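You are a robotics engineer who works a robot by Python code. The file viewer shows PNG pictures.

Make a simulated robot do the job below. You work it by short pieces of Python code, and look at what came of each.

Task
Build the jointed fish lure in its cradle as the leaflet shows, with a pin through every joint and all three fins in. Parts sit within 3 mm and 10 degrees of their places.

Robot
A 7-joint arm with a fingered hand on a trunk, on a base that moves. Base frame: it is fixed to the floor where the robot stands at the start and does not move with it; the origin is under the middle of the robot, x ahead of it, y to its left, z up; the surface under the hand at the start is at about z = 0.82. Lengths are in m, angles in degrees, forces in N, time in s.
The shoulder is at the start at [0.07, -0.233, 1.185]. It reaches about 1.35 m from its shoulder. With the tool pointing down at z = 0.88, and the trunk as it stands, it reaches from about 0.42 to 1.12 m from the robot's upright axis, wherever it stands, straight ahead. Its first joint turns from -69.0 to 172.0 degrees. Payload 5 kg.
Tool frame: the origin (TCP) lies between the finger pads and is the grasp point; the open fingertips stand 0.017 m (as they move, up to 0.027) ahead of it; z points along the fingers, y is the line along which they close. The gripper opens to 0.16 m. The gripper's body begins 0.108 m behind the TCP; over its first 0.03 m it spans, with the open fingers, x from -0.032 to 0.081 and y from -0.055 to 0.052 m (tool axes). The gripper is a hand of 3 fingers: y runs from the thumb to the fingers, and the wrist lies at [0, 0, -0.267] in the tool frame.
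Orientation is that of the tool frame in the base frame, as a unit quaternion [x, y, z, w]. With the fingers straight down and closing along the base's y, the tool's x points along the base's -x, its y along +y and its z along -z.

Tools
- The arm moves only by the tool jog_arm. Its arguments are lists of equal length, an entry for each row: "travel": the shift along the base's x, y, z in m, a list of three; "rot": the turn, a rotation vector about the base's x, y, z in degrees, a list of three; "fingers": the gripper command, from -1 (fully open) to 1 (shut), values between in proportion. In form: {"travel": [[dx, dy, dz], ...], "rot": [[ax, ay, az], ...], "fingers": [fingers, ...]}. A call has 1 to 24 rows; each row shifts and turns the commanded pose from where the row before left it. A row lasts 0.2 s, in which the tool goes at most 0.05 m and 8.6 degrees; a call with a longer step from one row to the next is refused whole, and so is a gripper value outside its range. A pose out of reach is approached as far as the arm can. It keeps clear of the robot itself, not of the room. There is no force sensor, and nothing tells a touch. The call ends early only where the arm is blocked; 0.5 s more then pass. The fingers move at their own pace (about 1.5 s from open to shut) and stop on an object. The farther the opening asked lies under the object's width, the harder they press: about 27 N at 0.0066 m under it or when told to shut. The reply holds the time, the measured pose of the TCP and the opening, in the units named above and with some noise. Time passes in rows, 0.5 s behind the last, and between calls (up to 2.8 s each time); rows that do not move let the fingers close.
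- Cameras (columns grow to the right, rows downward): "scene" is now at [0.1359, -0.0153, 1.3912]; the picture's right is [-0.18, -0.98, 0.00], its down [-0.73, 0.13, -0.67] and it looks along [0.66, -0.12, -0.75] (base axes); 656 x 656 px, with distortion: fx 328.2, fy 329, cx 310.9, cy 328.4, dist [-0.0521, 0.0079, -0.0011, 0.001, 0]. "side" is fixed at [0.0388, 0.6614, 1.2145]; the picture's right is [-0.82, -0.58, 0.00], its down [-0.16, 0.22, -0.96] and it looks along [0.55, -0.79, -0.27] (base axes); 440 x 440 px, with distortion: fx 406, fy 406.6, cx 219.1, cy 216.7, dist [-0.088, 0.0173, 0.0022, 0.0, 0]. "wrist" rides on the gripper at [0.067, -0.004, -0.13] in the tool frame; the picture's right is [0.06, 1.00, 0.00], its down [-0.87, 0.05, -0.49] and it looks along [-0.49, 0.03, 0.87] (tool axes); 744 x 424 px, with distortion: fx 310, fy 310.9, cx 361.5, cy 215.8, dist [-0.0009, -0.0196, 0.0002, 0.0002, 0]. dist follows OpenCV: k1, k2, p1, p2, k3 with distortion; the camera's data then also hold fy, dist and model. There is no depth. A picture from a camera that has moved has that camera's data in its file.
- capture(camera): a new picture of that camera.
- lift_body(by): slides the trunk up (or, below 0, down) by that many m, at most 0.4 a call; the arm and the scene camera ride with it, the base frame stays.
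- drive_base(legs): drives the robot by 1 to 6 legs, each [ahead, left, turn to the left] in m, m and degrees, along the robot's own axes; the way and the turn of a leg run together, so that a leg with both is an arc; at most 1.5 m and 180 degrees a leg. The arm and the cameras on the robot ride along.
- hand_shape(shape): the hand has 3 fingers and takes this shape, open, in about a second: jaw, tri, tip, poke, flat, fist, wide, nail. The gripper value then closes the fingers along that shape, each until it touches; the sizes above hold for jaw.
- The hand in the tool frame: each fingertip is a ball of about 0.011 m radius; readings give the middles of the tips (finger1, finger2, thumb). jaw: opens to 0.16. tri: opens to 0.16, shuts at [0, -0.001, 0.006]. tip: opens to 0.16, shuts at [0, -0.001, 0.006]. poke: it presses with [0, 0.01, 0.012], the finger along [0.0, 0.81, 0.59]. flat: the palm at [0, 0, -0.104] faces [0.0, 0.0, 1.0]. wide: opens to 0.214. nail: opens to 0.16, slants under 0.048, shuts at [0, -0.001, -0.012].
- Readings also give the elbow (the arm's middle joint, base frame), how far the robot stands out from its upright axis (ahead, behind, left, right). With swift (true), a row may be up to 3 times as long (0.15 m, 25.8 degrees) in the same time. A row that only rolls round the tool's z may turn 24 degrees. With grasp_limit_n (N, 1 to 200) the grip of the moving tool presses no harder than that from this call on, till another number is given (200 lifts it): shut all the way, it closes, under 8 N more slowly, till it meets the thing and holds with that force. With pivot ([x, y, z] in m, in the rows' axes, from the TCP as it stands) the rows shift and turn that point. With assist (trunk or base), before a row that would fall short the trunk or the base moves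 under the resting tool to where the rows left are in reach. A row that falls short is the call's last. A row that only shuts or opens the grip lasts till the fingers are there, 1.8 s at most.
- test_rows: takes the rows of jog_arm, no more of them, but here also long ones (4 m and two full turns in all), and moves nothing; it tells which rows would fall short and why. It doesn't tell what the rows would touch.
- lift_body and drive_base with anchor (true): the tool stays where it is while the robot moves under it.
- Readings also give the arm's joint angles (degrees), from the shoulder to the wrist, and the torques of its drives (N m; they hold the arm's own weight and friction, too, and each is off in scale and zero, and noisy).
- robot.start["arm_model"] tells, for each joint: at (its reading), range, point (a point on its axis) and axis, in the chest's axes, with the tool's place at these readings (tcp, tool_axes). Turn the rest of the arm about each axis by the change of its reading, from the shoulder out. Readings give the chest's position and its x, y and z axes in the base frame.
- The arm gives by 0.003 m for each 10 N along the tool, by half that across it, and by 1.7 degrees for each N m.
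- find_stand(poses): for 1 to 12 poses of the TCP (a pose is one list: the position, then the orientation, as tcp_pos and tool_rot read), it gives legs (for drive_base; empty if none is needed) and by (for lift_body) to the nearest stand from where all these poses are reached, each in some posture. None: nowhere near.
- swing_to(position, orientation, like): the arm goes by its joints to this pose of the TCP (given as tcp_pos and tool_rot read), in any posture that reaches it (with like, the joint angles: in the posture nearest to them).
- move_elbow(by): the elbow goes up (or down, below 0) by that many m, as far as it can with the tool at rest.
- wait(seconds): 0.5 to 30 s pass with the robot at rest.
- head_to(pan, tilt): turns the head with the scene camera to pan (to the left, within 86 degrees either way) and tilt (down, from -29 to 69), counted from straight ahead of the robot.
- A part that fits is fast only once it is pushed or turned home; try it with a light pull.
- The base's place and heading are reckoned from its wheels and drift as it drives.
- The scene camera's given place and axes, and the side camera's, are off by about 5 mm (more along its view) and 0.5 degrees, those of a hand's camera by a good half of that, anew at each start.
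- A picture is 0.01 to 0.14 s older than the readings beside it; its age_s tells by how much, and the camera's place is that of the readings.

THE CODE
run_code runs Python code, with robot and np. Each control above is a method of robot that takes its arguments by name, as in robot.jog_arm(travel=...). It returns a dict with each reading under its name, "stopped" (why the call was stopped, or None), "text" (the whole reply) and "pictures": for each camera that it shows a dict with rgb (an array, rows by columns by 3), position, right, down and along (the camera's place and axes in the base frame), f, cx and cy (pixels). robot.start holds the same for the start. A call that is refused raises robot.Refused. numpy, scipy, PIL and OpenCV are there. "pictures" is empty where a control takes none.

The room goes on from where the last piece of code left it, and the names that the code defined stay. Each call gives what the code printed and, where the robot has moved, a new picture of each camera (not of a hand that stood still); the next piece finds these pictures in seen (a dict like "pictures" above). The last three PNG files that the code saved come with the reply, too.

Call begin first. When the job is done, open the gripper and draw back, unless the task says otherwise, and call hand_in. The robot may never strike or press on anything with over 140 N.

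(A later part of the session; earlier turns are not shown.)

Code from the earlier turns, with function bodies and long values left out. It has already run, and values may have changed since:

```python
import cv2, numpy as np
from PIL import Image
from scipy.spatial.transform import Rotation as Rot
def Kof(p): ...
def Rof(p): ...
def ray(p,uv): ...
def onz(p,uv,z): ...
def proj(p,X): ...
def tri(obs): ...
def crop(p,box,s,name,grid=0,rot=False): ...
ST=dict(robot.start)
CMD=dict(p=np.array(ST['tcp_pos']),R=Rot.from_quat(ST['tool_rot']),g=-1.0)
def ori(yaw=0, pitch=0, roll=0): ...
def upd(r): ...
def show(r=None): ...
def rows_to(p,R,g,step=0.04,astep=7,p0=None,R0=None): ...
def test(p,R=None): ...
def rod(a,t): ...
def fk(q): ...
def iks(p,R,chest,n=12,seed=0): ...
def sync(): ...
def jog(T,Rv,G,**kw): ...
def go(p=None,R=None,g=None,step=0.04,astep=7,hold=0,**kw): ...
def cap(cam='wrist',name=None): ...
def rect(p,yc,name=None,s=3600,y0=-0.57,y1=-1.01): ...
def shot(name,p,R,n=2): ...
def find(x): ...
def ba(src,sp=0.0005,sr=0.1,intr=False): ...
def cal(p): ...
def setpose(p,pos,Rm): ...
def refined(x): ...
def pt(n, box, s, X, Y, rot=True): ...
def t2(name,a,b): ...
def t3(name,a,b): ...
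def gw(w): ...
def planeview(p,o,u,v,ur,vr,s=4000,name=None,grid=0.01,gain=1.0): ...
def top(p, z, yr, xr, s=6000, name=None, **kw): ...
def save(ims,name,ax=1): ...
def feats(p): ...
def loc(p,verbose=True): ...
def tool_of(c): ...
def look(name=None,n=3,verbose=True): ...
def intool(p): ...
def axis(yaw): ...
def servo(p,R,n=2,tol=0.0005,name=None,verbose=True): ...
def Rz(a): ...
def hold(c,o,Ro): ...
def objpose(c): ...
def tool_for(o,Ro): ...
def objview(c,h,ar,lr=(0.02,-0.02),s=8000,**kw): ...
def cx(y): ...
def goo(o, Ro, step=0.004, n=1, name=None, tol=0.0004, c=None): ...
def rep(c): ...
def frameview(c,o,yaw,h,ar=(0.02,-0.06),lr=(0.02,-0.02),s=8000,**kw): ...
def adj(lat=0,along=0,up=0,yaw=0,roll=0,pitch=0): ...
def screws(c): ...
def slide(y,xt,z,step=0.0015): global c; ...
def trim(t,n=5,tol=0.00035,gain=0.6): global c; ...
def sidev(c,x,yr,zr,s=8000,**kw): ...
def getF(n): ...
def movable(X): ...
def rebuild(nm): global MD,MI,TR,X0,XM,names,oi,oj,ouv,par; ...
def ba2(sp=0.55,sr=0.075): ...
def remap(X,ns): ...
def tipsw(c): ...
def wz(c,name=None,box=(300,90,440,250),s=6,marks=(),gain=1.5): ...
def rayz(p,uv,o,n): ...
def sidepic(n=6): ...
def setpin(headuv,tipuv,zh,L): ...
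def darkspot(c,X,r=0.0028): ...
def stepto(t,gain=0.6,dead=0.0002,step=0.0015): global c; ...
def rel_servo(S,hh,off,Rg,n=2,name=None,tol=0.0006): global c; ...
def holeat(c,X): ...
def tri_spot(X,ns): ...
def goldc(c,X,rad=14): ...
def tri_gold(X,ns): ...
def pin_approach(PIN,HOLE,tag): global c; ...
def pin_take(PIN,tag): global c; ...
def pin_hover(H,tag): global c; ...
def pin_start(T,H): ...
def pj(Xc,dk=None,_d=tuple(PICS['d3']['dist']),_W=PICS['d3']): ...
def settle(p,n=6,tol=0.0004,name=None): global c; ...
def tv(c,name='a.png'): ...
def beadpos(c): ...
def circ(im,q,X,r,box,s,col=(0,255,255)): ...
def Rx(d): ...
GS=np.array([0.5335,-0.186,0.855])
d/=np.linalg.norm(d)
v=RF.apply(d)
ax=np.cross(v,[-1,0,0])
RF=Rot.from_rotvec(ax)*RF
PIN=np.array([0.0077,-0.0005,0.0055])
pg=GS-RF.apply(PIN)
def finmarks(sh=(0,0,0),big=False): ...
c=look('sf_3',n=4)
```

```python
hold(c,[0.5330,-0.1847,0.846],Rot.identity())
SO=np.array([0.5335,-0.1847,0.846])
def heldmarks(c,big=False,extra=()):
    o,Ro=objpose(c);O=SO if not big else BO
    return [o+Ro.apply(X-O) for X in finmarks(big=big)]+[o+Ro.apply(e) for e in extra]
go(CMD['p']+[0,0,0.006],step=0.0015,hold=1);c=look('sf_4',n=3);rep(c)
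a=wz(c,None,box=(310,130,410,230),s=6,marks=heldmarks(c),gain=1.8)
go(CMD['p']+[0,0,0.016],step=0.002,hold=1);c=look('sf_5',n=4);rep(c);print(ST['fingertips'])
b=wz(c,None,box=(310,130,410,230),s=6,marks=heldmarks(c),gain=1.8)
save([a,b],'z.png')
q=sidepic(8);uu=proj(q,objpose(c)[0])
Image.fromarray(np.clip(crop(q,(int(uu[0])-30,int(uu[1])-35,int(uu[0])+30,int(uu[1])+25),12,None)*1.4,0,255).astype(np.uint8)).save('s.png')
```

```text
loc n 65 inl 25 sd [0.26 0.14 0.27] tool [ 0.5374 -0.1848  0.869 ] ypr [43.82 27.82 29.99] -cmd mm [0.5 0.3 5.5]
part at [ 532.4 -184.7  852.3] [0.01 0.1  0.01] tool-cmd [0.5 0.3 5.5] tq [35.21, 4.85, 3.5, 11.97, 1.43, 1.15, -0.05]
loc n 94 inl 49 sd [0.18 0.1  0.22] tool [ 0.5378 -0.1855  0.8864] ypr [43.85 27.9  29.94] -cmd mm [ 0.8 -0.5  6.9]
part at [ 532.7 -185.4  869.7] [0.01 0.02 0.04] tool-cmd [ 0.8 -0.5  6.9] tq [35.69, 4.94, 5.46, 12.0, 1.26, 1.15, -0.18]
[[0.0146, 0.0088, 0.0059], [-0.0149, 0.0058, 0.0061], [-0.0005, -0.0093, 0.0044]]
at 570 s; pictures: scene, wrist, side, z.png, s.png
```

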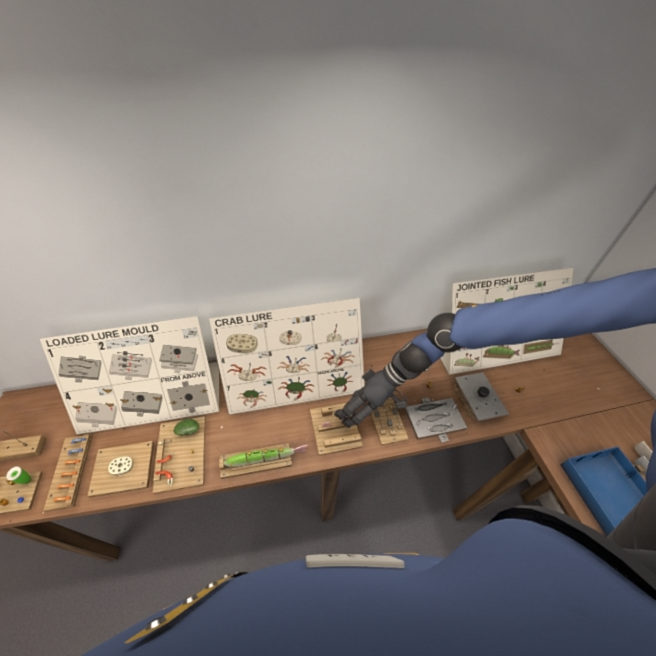

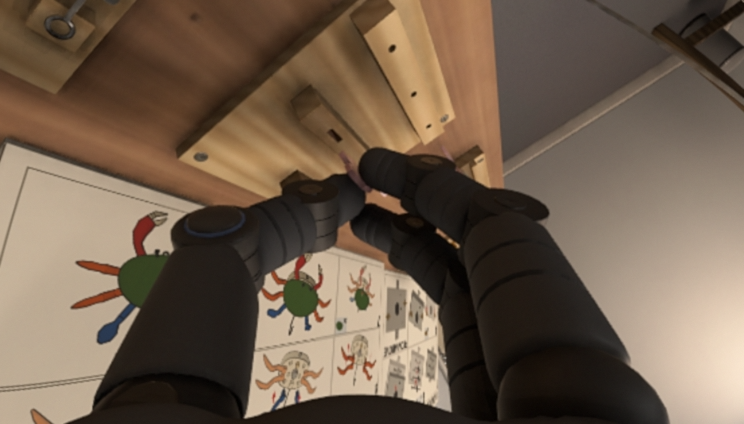

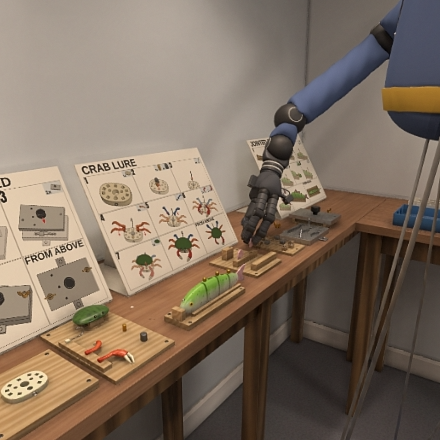

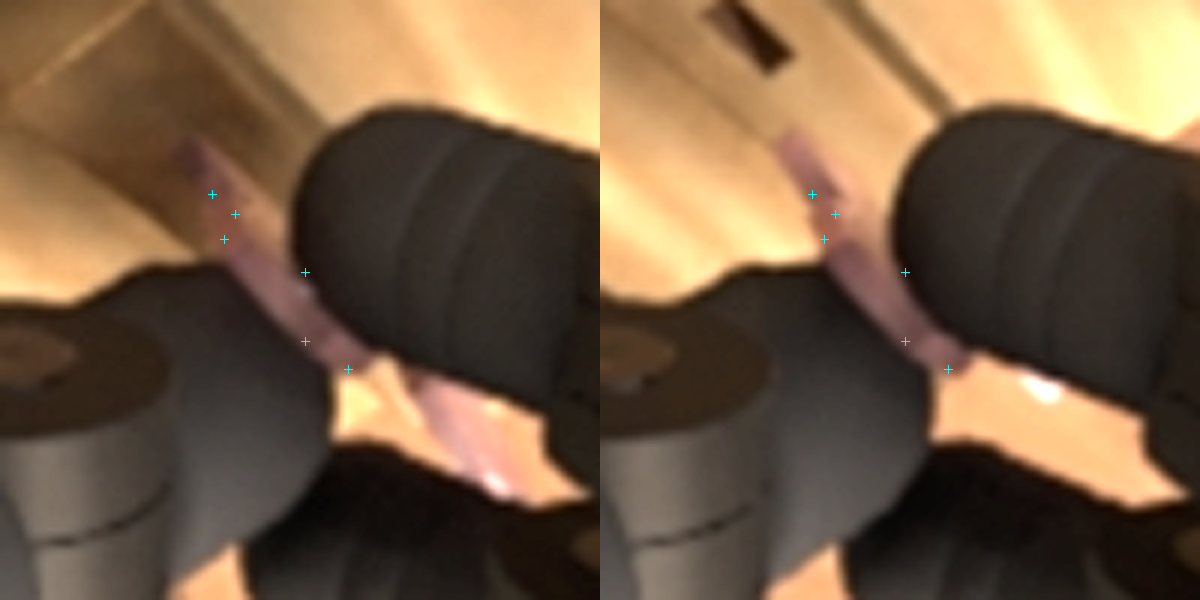

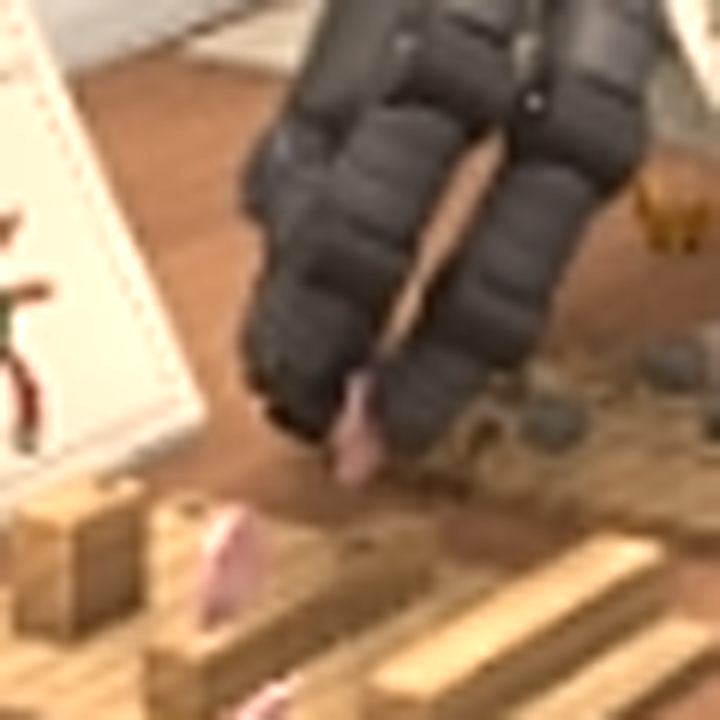

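```python
go(CMD['p']+[0,0,0.05],step=0.008)
o,_=objpose(c)
go(CMD['p']+np.array([0.4794,-0.07,0.925])-(o+[0,0,0.05]),step=0.012,hold=1)
c=look('sf_6',n=8);rep(c)
FS=np.array([(7.2,0),(3.7,12.4),(-5.8,13.4),(-13.8,6.5),(-10.3,0),(-6.0,0),(-6.0,-10),(6.0,-10),(6.0,0)])/1000
def drawfin(c,F,box,s,gain=1.8,t=0.0028,extra=(),draw=True):
    im=np.clip(crop(c,box,s,None)*float(gain),0,255).astype(np.uint8).copy();o,Ro=objpose(c)
    def px(X): uu=proj(c,X);return (int((uu[0]-box[0]+.5)*s),int((uu[1]-box[1]+.5)*s))
    if draw:
        A=[[px(o+Ro.apply([l,a,z])) for a,z in F] for l in (-t/2,t/2)]
        cv2.polylines(im,[np.array(A[0])],True,(0,255,255),1);cv2.polylines(im,[np.array(A[1])],True,(0,120,255),1)
    for poly in extra: cv2.polylines(im,[np.array([px(X) for X in poly])],True,(255,255,0),1)
    return im
box=(325,138,385,202)
save([drawfin(c,FS,box,10,draw=False),drawfin(c,FS,box,10)],'z.png')
```

```text
loc n 113 inl 64 sd [0.21 0.14 0.2 ] tool [ 0.4842 -0.0702  0.9402] ypr [43.61 27.59 30.4 ] -cmd mm [ 0.6 -0.6  5.4]
part at [479.  -70.1 923.5] [-0.01  0.52  0.12] tool-cmd [ 0.6 -0.6  5.4] tq [36.96, 2.54, 3.99, 12.9, 1.55, 1.0, -0.18]
at 574 s; pictures: scene, wrist, side, z.png
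```

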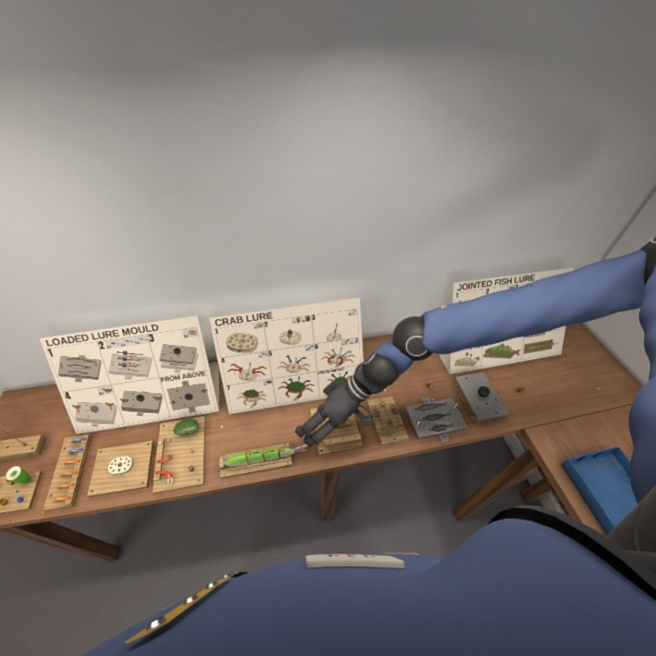

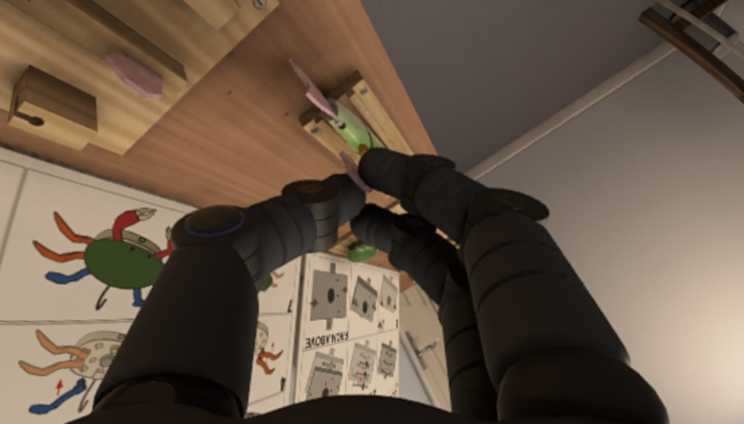

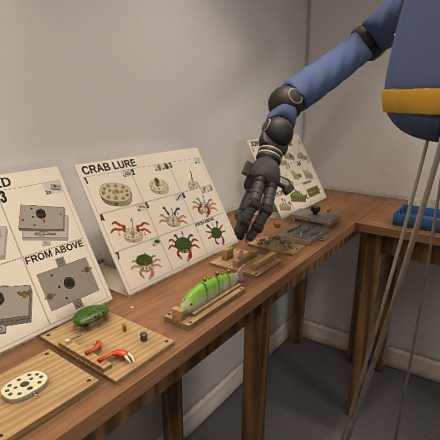

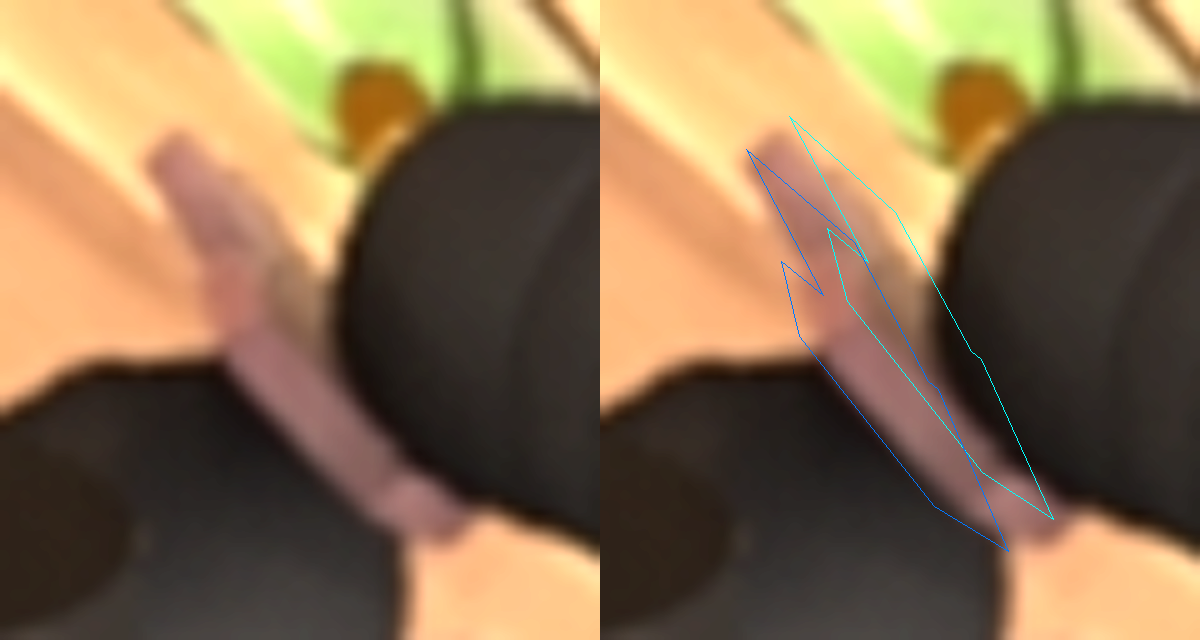

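```python
p_keep=CMD['p'].copy()
go(CMD['p']+[-0.085,0,0.01],step=0.012,hold=1)
c=look('sf_7',n=10);rep(c)
adj(lat=-0.4,roll=-2.3)
save([drawfin(c,FS,box,10,gain=2.2,draw=False),drawfin(c,FS,box,10,gain=2.2)],'z.png')
```

```text
loc n 146 inl 73 sd [0.24 0.17 0.29] tool [ 0.4001 -0.0706  0.9509] ypr [43.64 27.63 30.42] -cmd mm [ 1.5 -1.   6. ]
part at [394.9 -70.5 934.2] [0.03 0.51 0.16] tool-cmd [ 1.5 -1.   6. ] tq [30.98, 4.58, 2.3, 15.39, 1.51, 1.36, -0.06]
at 577 s; pictures: scene, wrist, side, z.png
```

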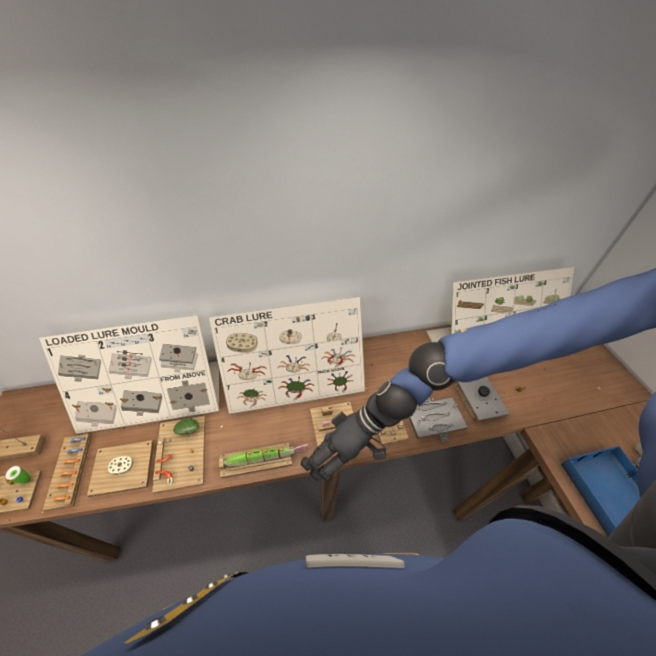

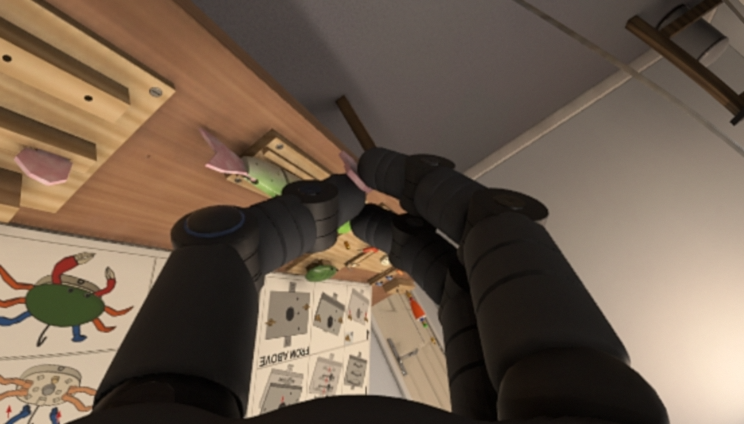

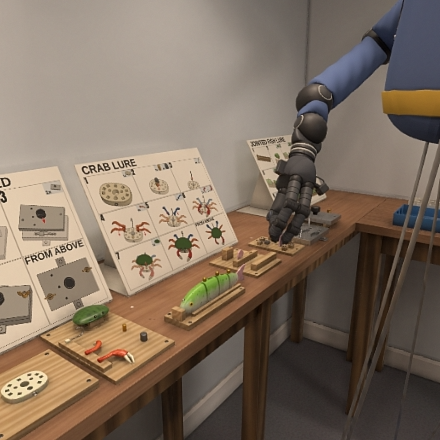

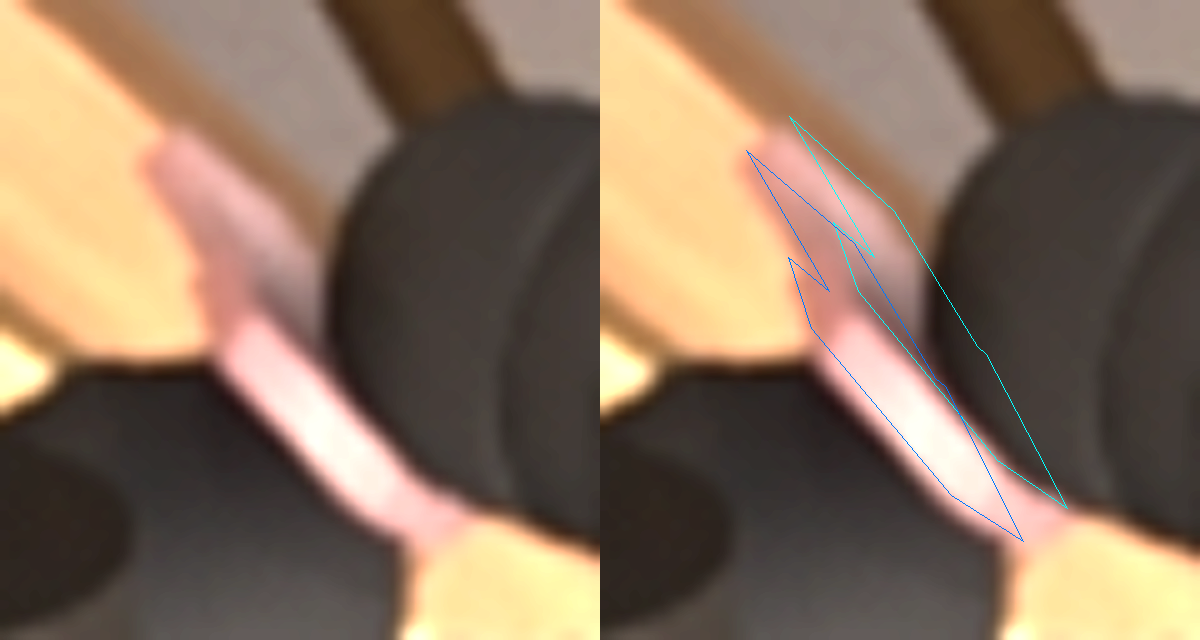

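```python
adj(lat=0.15)
FS[6:8,1]=-0.0097
S3=np.array([0.4794,0.0216,0.8705]);S2=np.array([0.4795,0.062,0.877])
def slotpoly(y0,y1,z0,z1,x,w=0.0036): return [np.array(a) for a in [(x-w/2,y0,z0),(x+w/2,y0,z0),(x+w/2,y1,z1),(x-w/2,y1,z1)]]
SP3=slotpoly(0.0278,0.0154,0.8722,0.8692,0.4794);SP2=slotpoly(0.0703,0.0537,0.8777,0.8765,0.4795)
c=goo([0.4794,-0.03,0.915],Rot.identity(),step=0.012,n=0,c=c)
c=goo([0.4794,0.0216,0.905],Rot.identity(),step=0.008,n=1,c=c)
c=look('sf_8',n=6);rep(c)
bx=(305,100,395,200)
a=[drawfin(c,FS,bx,6,gain=1.5,draw=False),drawfin(c,FS,bx,6,gain=1.5,extra=[SP3,SP2])]
c=goo([0.4794,0.0216,0.889],Rot.identity(),step=0.004,n=1,c=c)
c=look('sf_9',n=6);rep(c)
b=[drawfin(c,FS,bx,6,gain=1.5,draw=False),drawfin(c,FS,bx,6,gain=1.5,extra=[SP3,SP2])]
save([np.concatenate(a,1),np.concatenate(b,1)],'z.png',0)
```

```text
servo err mm [-1.13  0.09 -1.15] deg [-0.04  0.75 -0.34]
part at [480.7 -30.1 916.1] [ 0.34 -0.75  0.04]
 servo err mm [ 1.25 -1.03 -1.15] deg [-0.1   0.19  0.23]
 servo err mm [-0.16 -0.08  0.06] deg [ 0.26  0.11 -0.22]
part at [479.6  21.6 904.9] [ 0.22 -0.11 -0.26]
loc n 75 inl 39 sd [0.25 0.15 0.27] tool [0.4853 0.0216 0.9215] ypr [43.39 26.12 31.34] -cmd mm [ 1.6 -0.2  8.1]
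part at [479.4  21.6 905. ] [ 0.2  -0.13 -0.29] tool-cmd [ 1.6 -0.2  8.1] tq [39.2, 1.85, 4.98, 13.87, 1.72, 1.01, -0.18]
 servo err mm [-0.62  0.38  1.  ] deg [0.21 0.03 0.2 ]
 servo err mm [-0.08 -1.05  1.17] deg [-0.26  0.02  0.2 ]
part at [479.5  22.7 887.8] [-0.2  -0.02  0.26]
loc n 56 inl 27 sd [0.18 0.13 0.23] tool [0.4854 0.0226 0.9044] ypr [42.77 26.41 31.86] -cmd mm [2.2 0.5 6.1]
part at [479.5  22.7 887.8] [-0.19 -0.02  0.25] tool-cmd [2.2 0.5 6.1] tq [39.06, 2.55, 4.41, 13.09, 1.67, 1.11, -0.08]
at 583 s; pictures: scene, wrist, side, z.png
```

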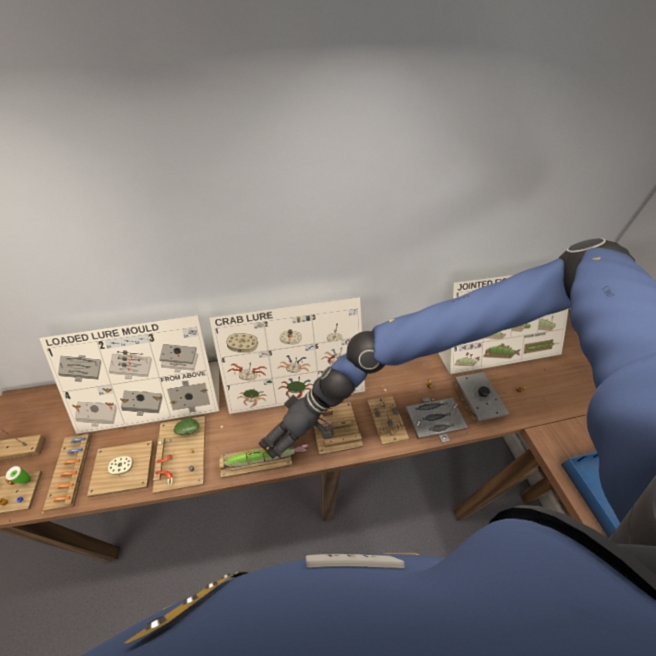

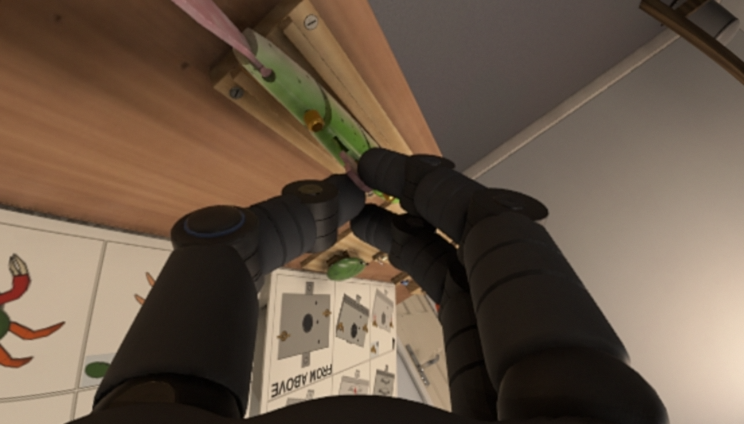

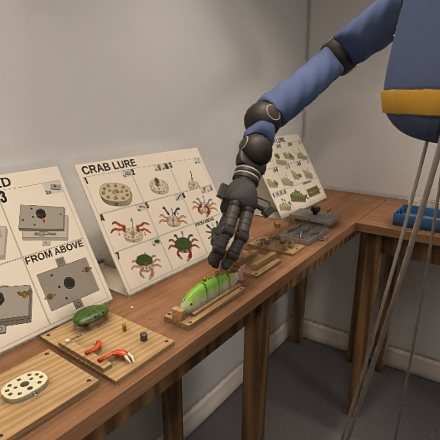

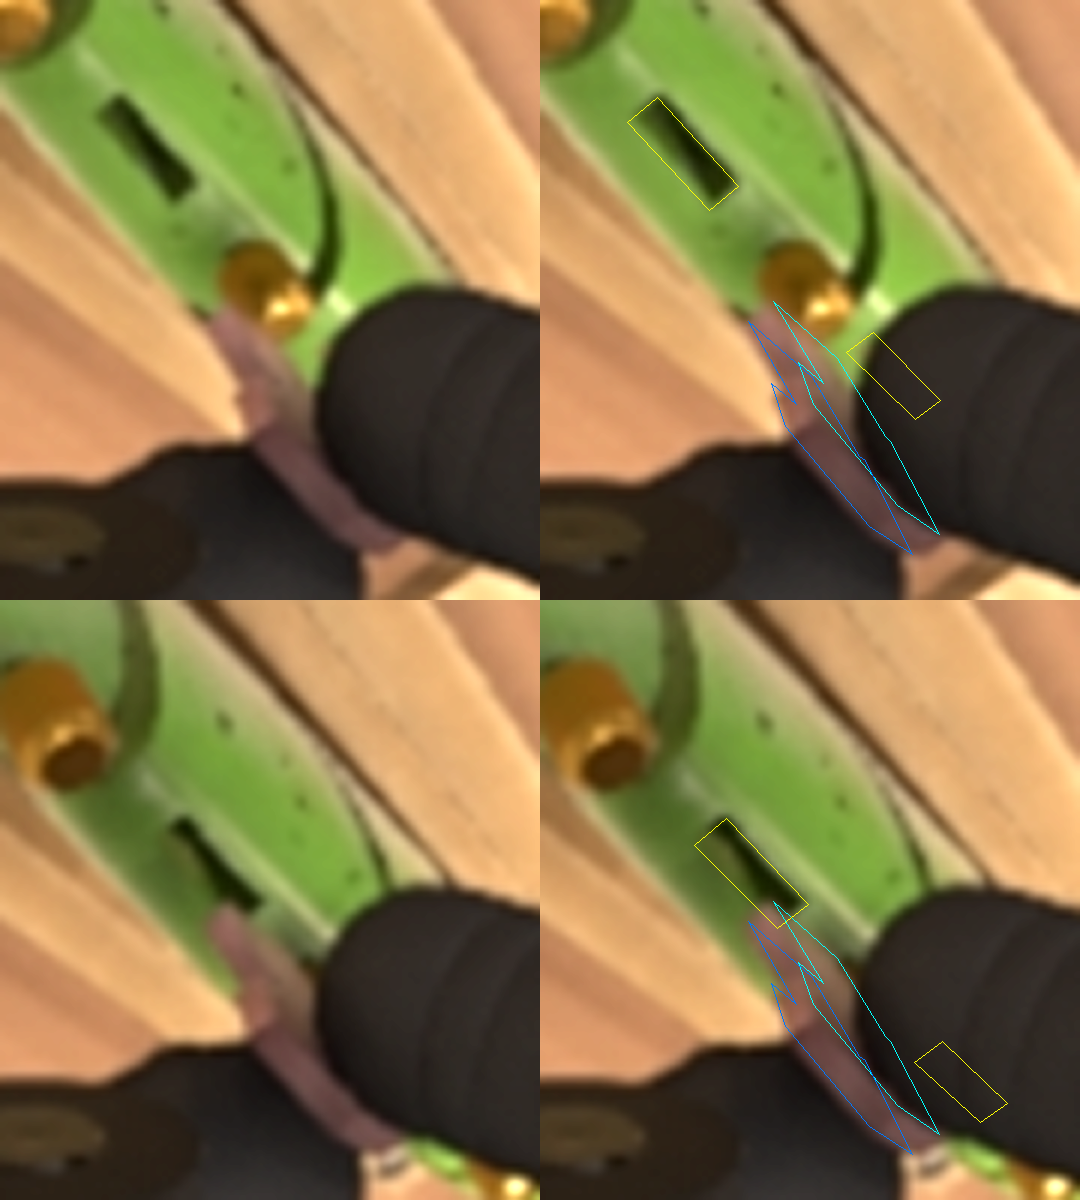

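```python
def centre(t,n=5,tol=(0.0003,0.0004,0.0008)):
    global c
    for i in range(n):
        e=np.array(t)-objpose(c)[0]
        if (np.abs(e)<np.array(tol)).all(): break
        stepto(t,gain=0.6)
bx=(322,128,386,200)
def two(c,F,sp,gain=1.6): return np.concatenate([drawfin(c,F,bx,8,gain=gain,draw=False),drawfin(c,F,bx,8,gain=gain,extra=[sp])],1)
stepto([0.4794,0.0214,0.885],gain=0.7)
centre([0.4794,0.0214,0.8835])
c=look('sf_10',n=5);rep(c)
save([two(c,FS,SP3)],'z.png')
```

```text
part at [479.7  21.7 885.6] [-0.17 -0.01  0.31] tool-cmd [2.4 0.4 6.7] tq [38.77, 2.12, 3.82, 13.17, 1.66, 1.18, -0.11]
part at [479.3  20.9 884.2] [-0.15  0.03  0.34] tool-cmd [ 2.2 -0.3  7.4] tq [38.33, 2.47, 4.27, 13.53, 1.71, 0.96, -0.09]
part at [479.5  21.2 882.7] [-0.14 -0.08  0.36] tool-cmd [ 2.3 -0.3  6.7] tq [39.16, 2.47, 3.87, 13.13, 1.58, 1.0, -0.12]
loc n 56 inl 32 sd [0.19 0.13 0.26] tool [0.4854 0.021  0.8992] ypr [42.81 26.52 31.9 ] -cmd mm [ 2.3 -0.3  6.6]
part at [479.5  21.2 882.7] [-0.14 -0.09  0.35] tool-cmd [ 2.3 -0.3  6.6] tq [39.16, 2.47, 3.87, 13.13, 1.58, 1.0, -0.12]
at 585 s; pictures: scene, wrist, side, z.png
```

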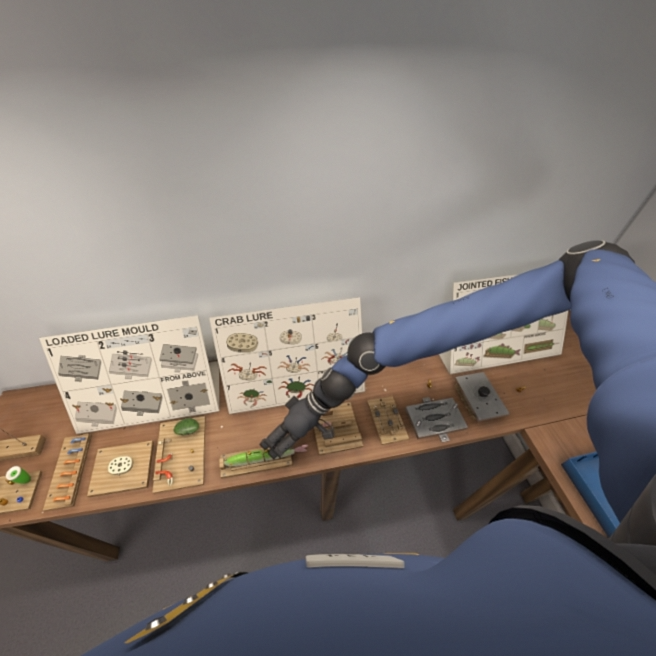

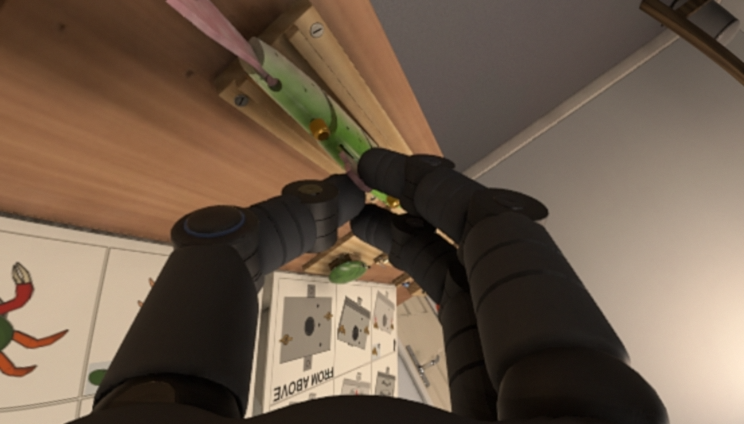

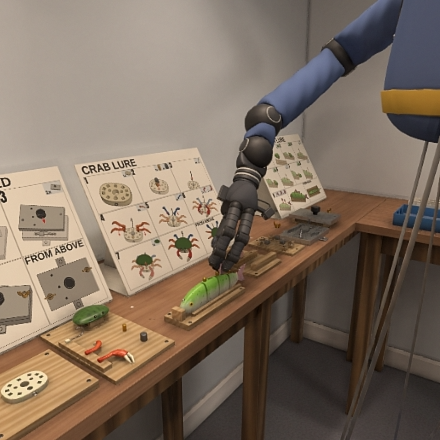

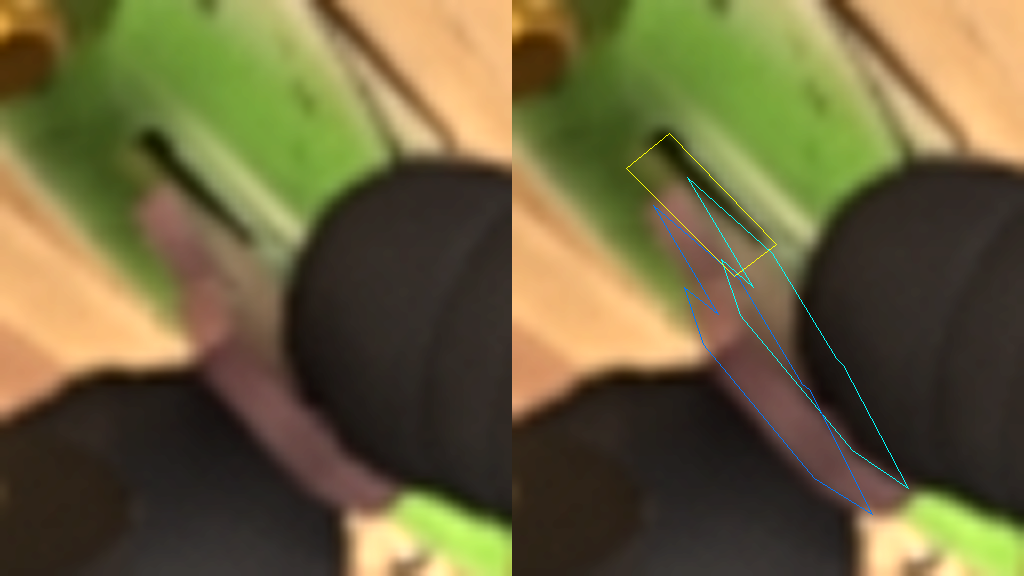

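```python
ims=[]
for z in [0.8812,0.8797,0.8782]:
    stepto([0.4793,0.0215,z],gain=0.5)
    ims.append(drawfin(c,FS,bx,6,gain=1.6,extra=[SP3]))
    if ST['joint torques'][0]<36: print('contact?');break
c=look('sf_11',n=5);rep(c)
save(ims,'a.png')
save([two(c,FS,SP3)],'z.png')
```

```text
part at [479.1  21.5 881.3] [-0.17 -0.12  0.31] tool-cmd [ 2.  -0.1  6.7] tq [38.86, 2.11, 5.48, 13.91, 1.39, 0.96, 0.15]
part at [478.2  21.1 879.3] [-0.18 -0.11  0.31] tool-cmd [ 1.  -0.5  6.3] tq [39.03, 2.58, 3.71, 13.8, 1.77, 1.09, -0.02]
part at [478.6  22.2 878.3] [-0.13 -0.02  0.29] tool-cmd [0.9 0.4 6.4] tq [40.57, 2.87, 4.16, 14.47, 1.65, 0.92, 0.14]
loc n 49 inl 25 sd [0.16 0.12 0.23] tool [0.4845 0.022  0.8949] ypr [42.81 26.42 31.88] -cmd mm [0.9 0.4 6.4]
part at [478.6  22.2 878.3] [-0.14 -0.02  0.28] tool-cmd [0.9 0.4 6.4] tq [40.57, 2.87, 4.16, 14.47, 1.65, 0.92, 0.14]
at 587 s; pictures: scene, wrist, side, a.png, z.png
```

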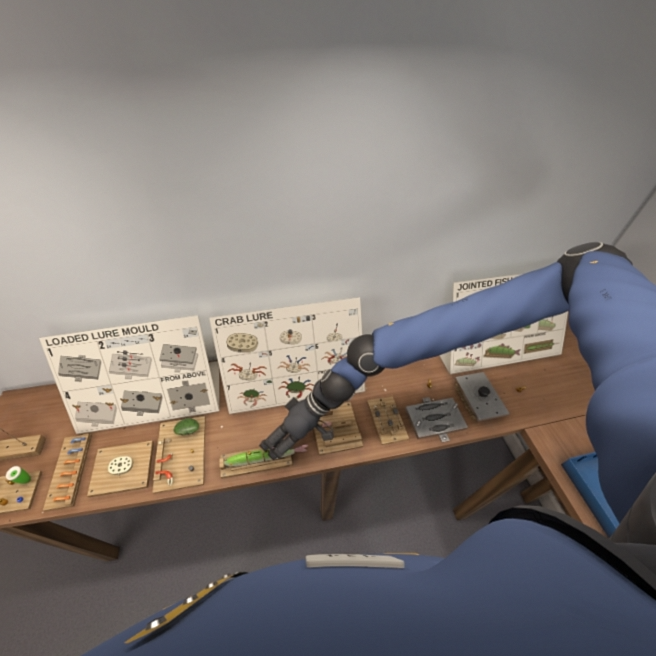

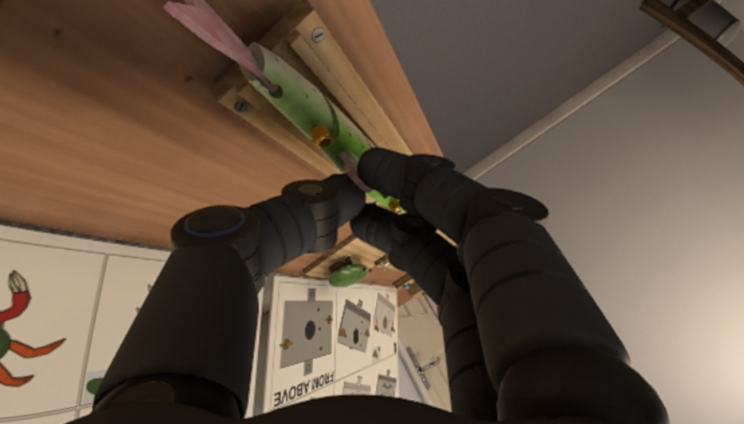

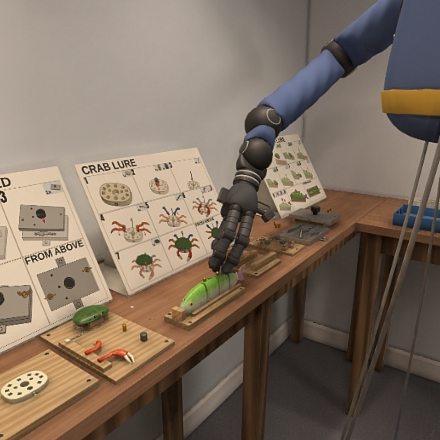

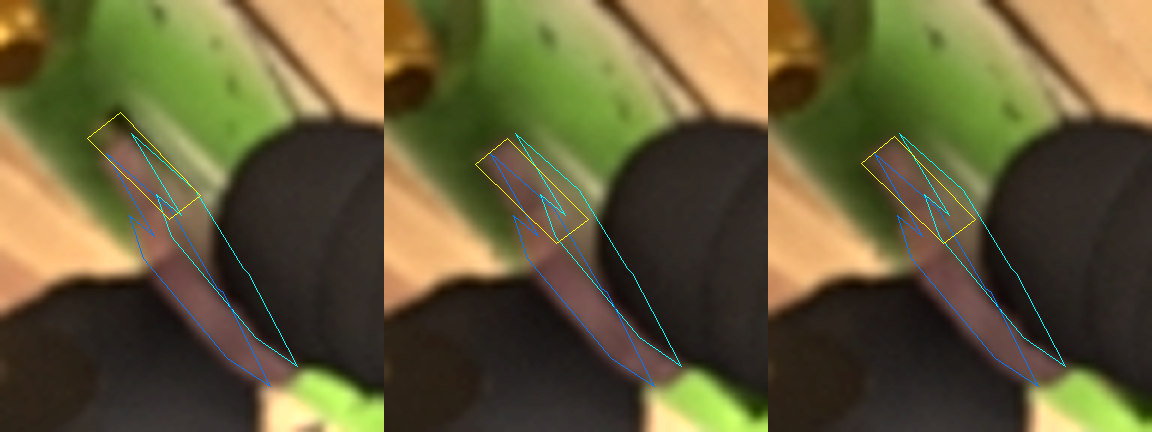

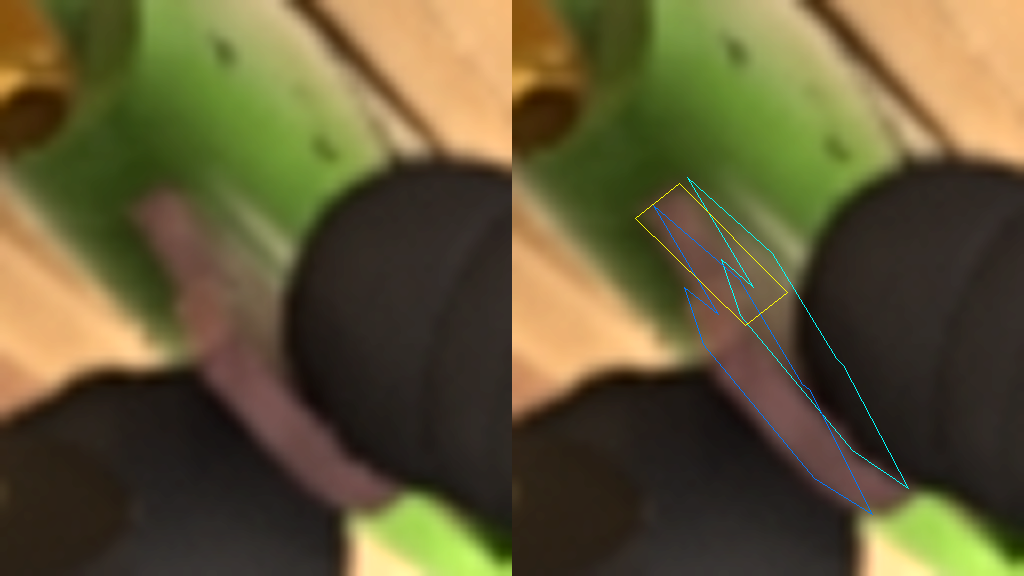

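```python
ims=[]
for z in [0.877,0.8755,0.874]:
    stepto([0.4793,0.0215,z],gain=0.5)
    ims.append(drawfin(c,FS,bx,6,gain=1.8,extra=[SP3]))
    if ST['joint torques'][0]<36: print('contact?');break
c=look('sf_12',n=5);rep(c);print(tipsw(c))
save(ims,'a.png')
save([two(c,FS,SP3,2.0)],'z.png')
```

```text
part at [479.9  22.1 875.9] [-0.17 -0.15  0.31] tool-cmd [1.8 0.7 5.3] tq [39.2, 0.83, 4.85, 12.95, 1.61, 1.1, -0.1]
part at [480.   21.5 875.9] [-0.2  -0.13  0.34] tool-cmd [2.2 0.4 5.7] tq [38.65, 3.29, 4.04, 13.46, 1.52, 1.09, -0.23]
part at [478.7  20.8 875.1] [-0.23 -0.09  0.36] tool-cmd [ 1.2 -0.4  6.8] tq [38.08, 2.07, 5.07, 13.72, 1.73, 1.06, -0.1]
loc n 44 inl 25 sd [0.18 0.12 0.26] tool [0.4848 0.0205 0.8915] ypr [42.77 26.54 31.91] -cmd mm [ 1.5 -0.5  6.7]
part at [478.9  20.7 874.9] [-0.17 -0.09  0.37] tool-cmd [ 1.5 -0.5  6.7] tq [38.08, 2.07, 5.07, 13.72, 1.73, 1.06, -0.1]
[[0.4683 0.0185 0.8835]
 [0.4898 0.0362 0.8962]
 [0.4918 0.0194 0.884 ]]
at 589 s; pictures: scene, wrist, side, a.png, z.png
```

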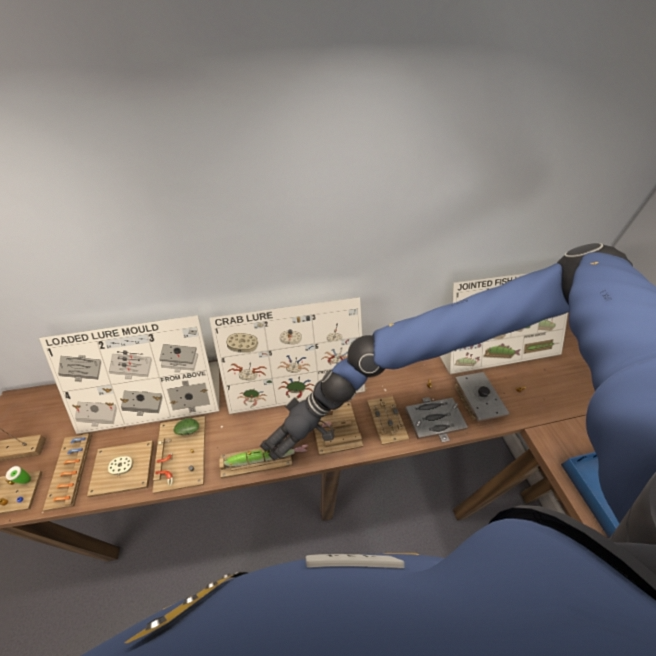

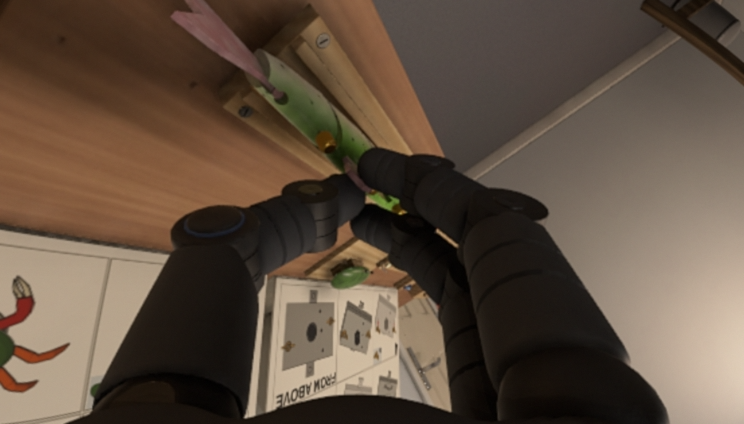

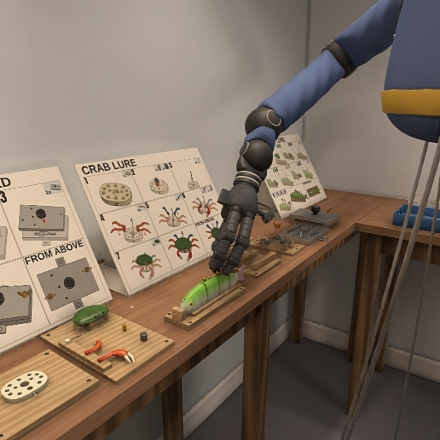

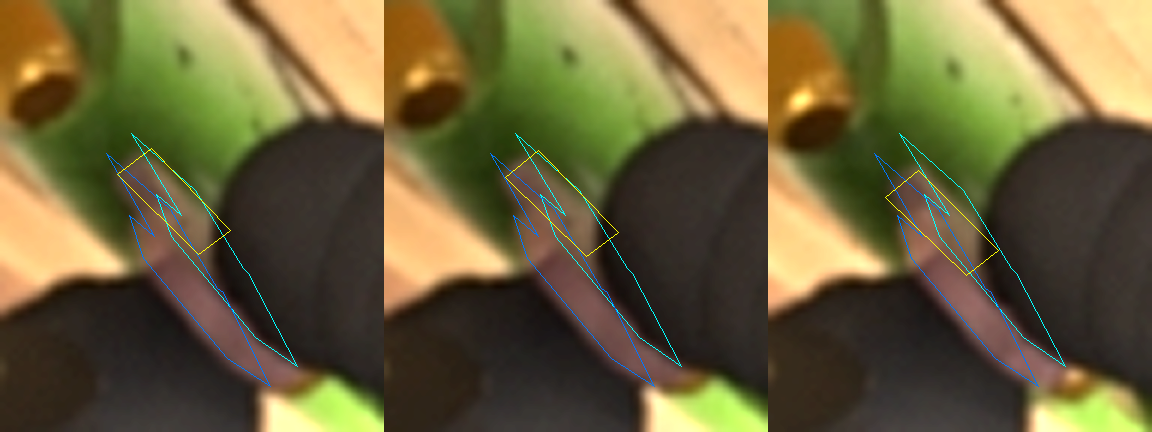

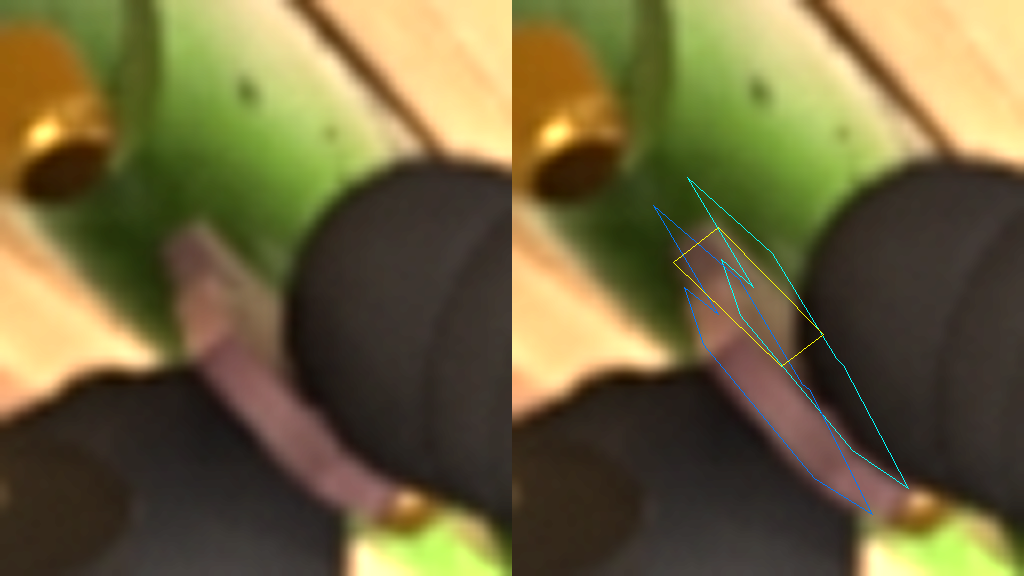

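```python
ims=[]
for z in [0.8733,0.872,0.871]:
    stepto([0.4794,0.0215,z],gain=0.5)
    ims.append(drawfin(c,FS,bx,6,gain=1.8,extra=[SP3]))
    if ST['joint torques'][0]<36.5: print('contact?');break
c=look('sf_13',n=5);rep(c);print(tipsw(c))
save(ims,'a.png')
save([two(c,FS,SP3,2.0)],'z.png')
```

```text
part at [479.1  21.1 873.6] [-0.17 -0.    0.3 ] tool-cmd [ 1.5 -0.4  7. ] tq [39.36, 1.22, 4.24, 14.24, 1.46, 0.85, -0.05]
part at [480.3  21.7 871.5] [-0.21 -0.03  0.34] tool-cmd [ 2.5 -0.1  6.5] tq [37.56, 0.96, 4.41, 13.07, 1.49, 0.81, 0.08]
part at [479.7  21.8 871.4] [-0.19 -0.14  0.32] tool-cmd [2.3 0.1 6.9] tq [37.92, 2.22, 4.01, 14.47, 1.44, 0.81, -0.06]
loc n 33 inl 16 sd [0.21 0.13 0.26] tool [0.4857 0.0217 0.8877] ypr [42.8  26.56 31.85] -cmd mm [2.5 0.1 6.6]
part at [479.8  21.9 871.1] [-0.18 -0.15  0.35] tool-cmd [2.5 0.1 6.6] tq [37.92, 2.22, 4.01, 14.47, 1.44, 0.81, -0.06]
[[0.4692 0.0197 0.8797]
 [0.4907 0.0374 0.8924]
 [0.4903 0.0211 0.8802]]
at 595 s; pictures: scene, wrist, side, a.png, z.png
```

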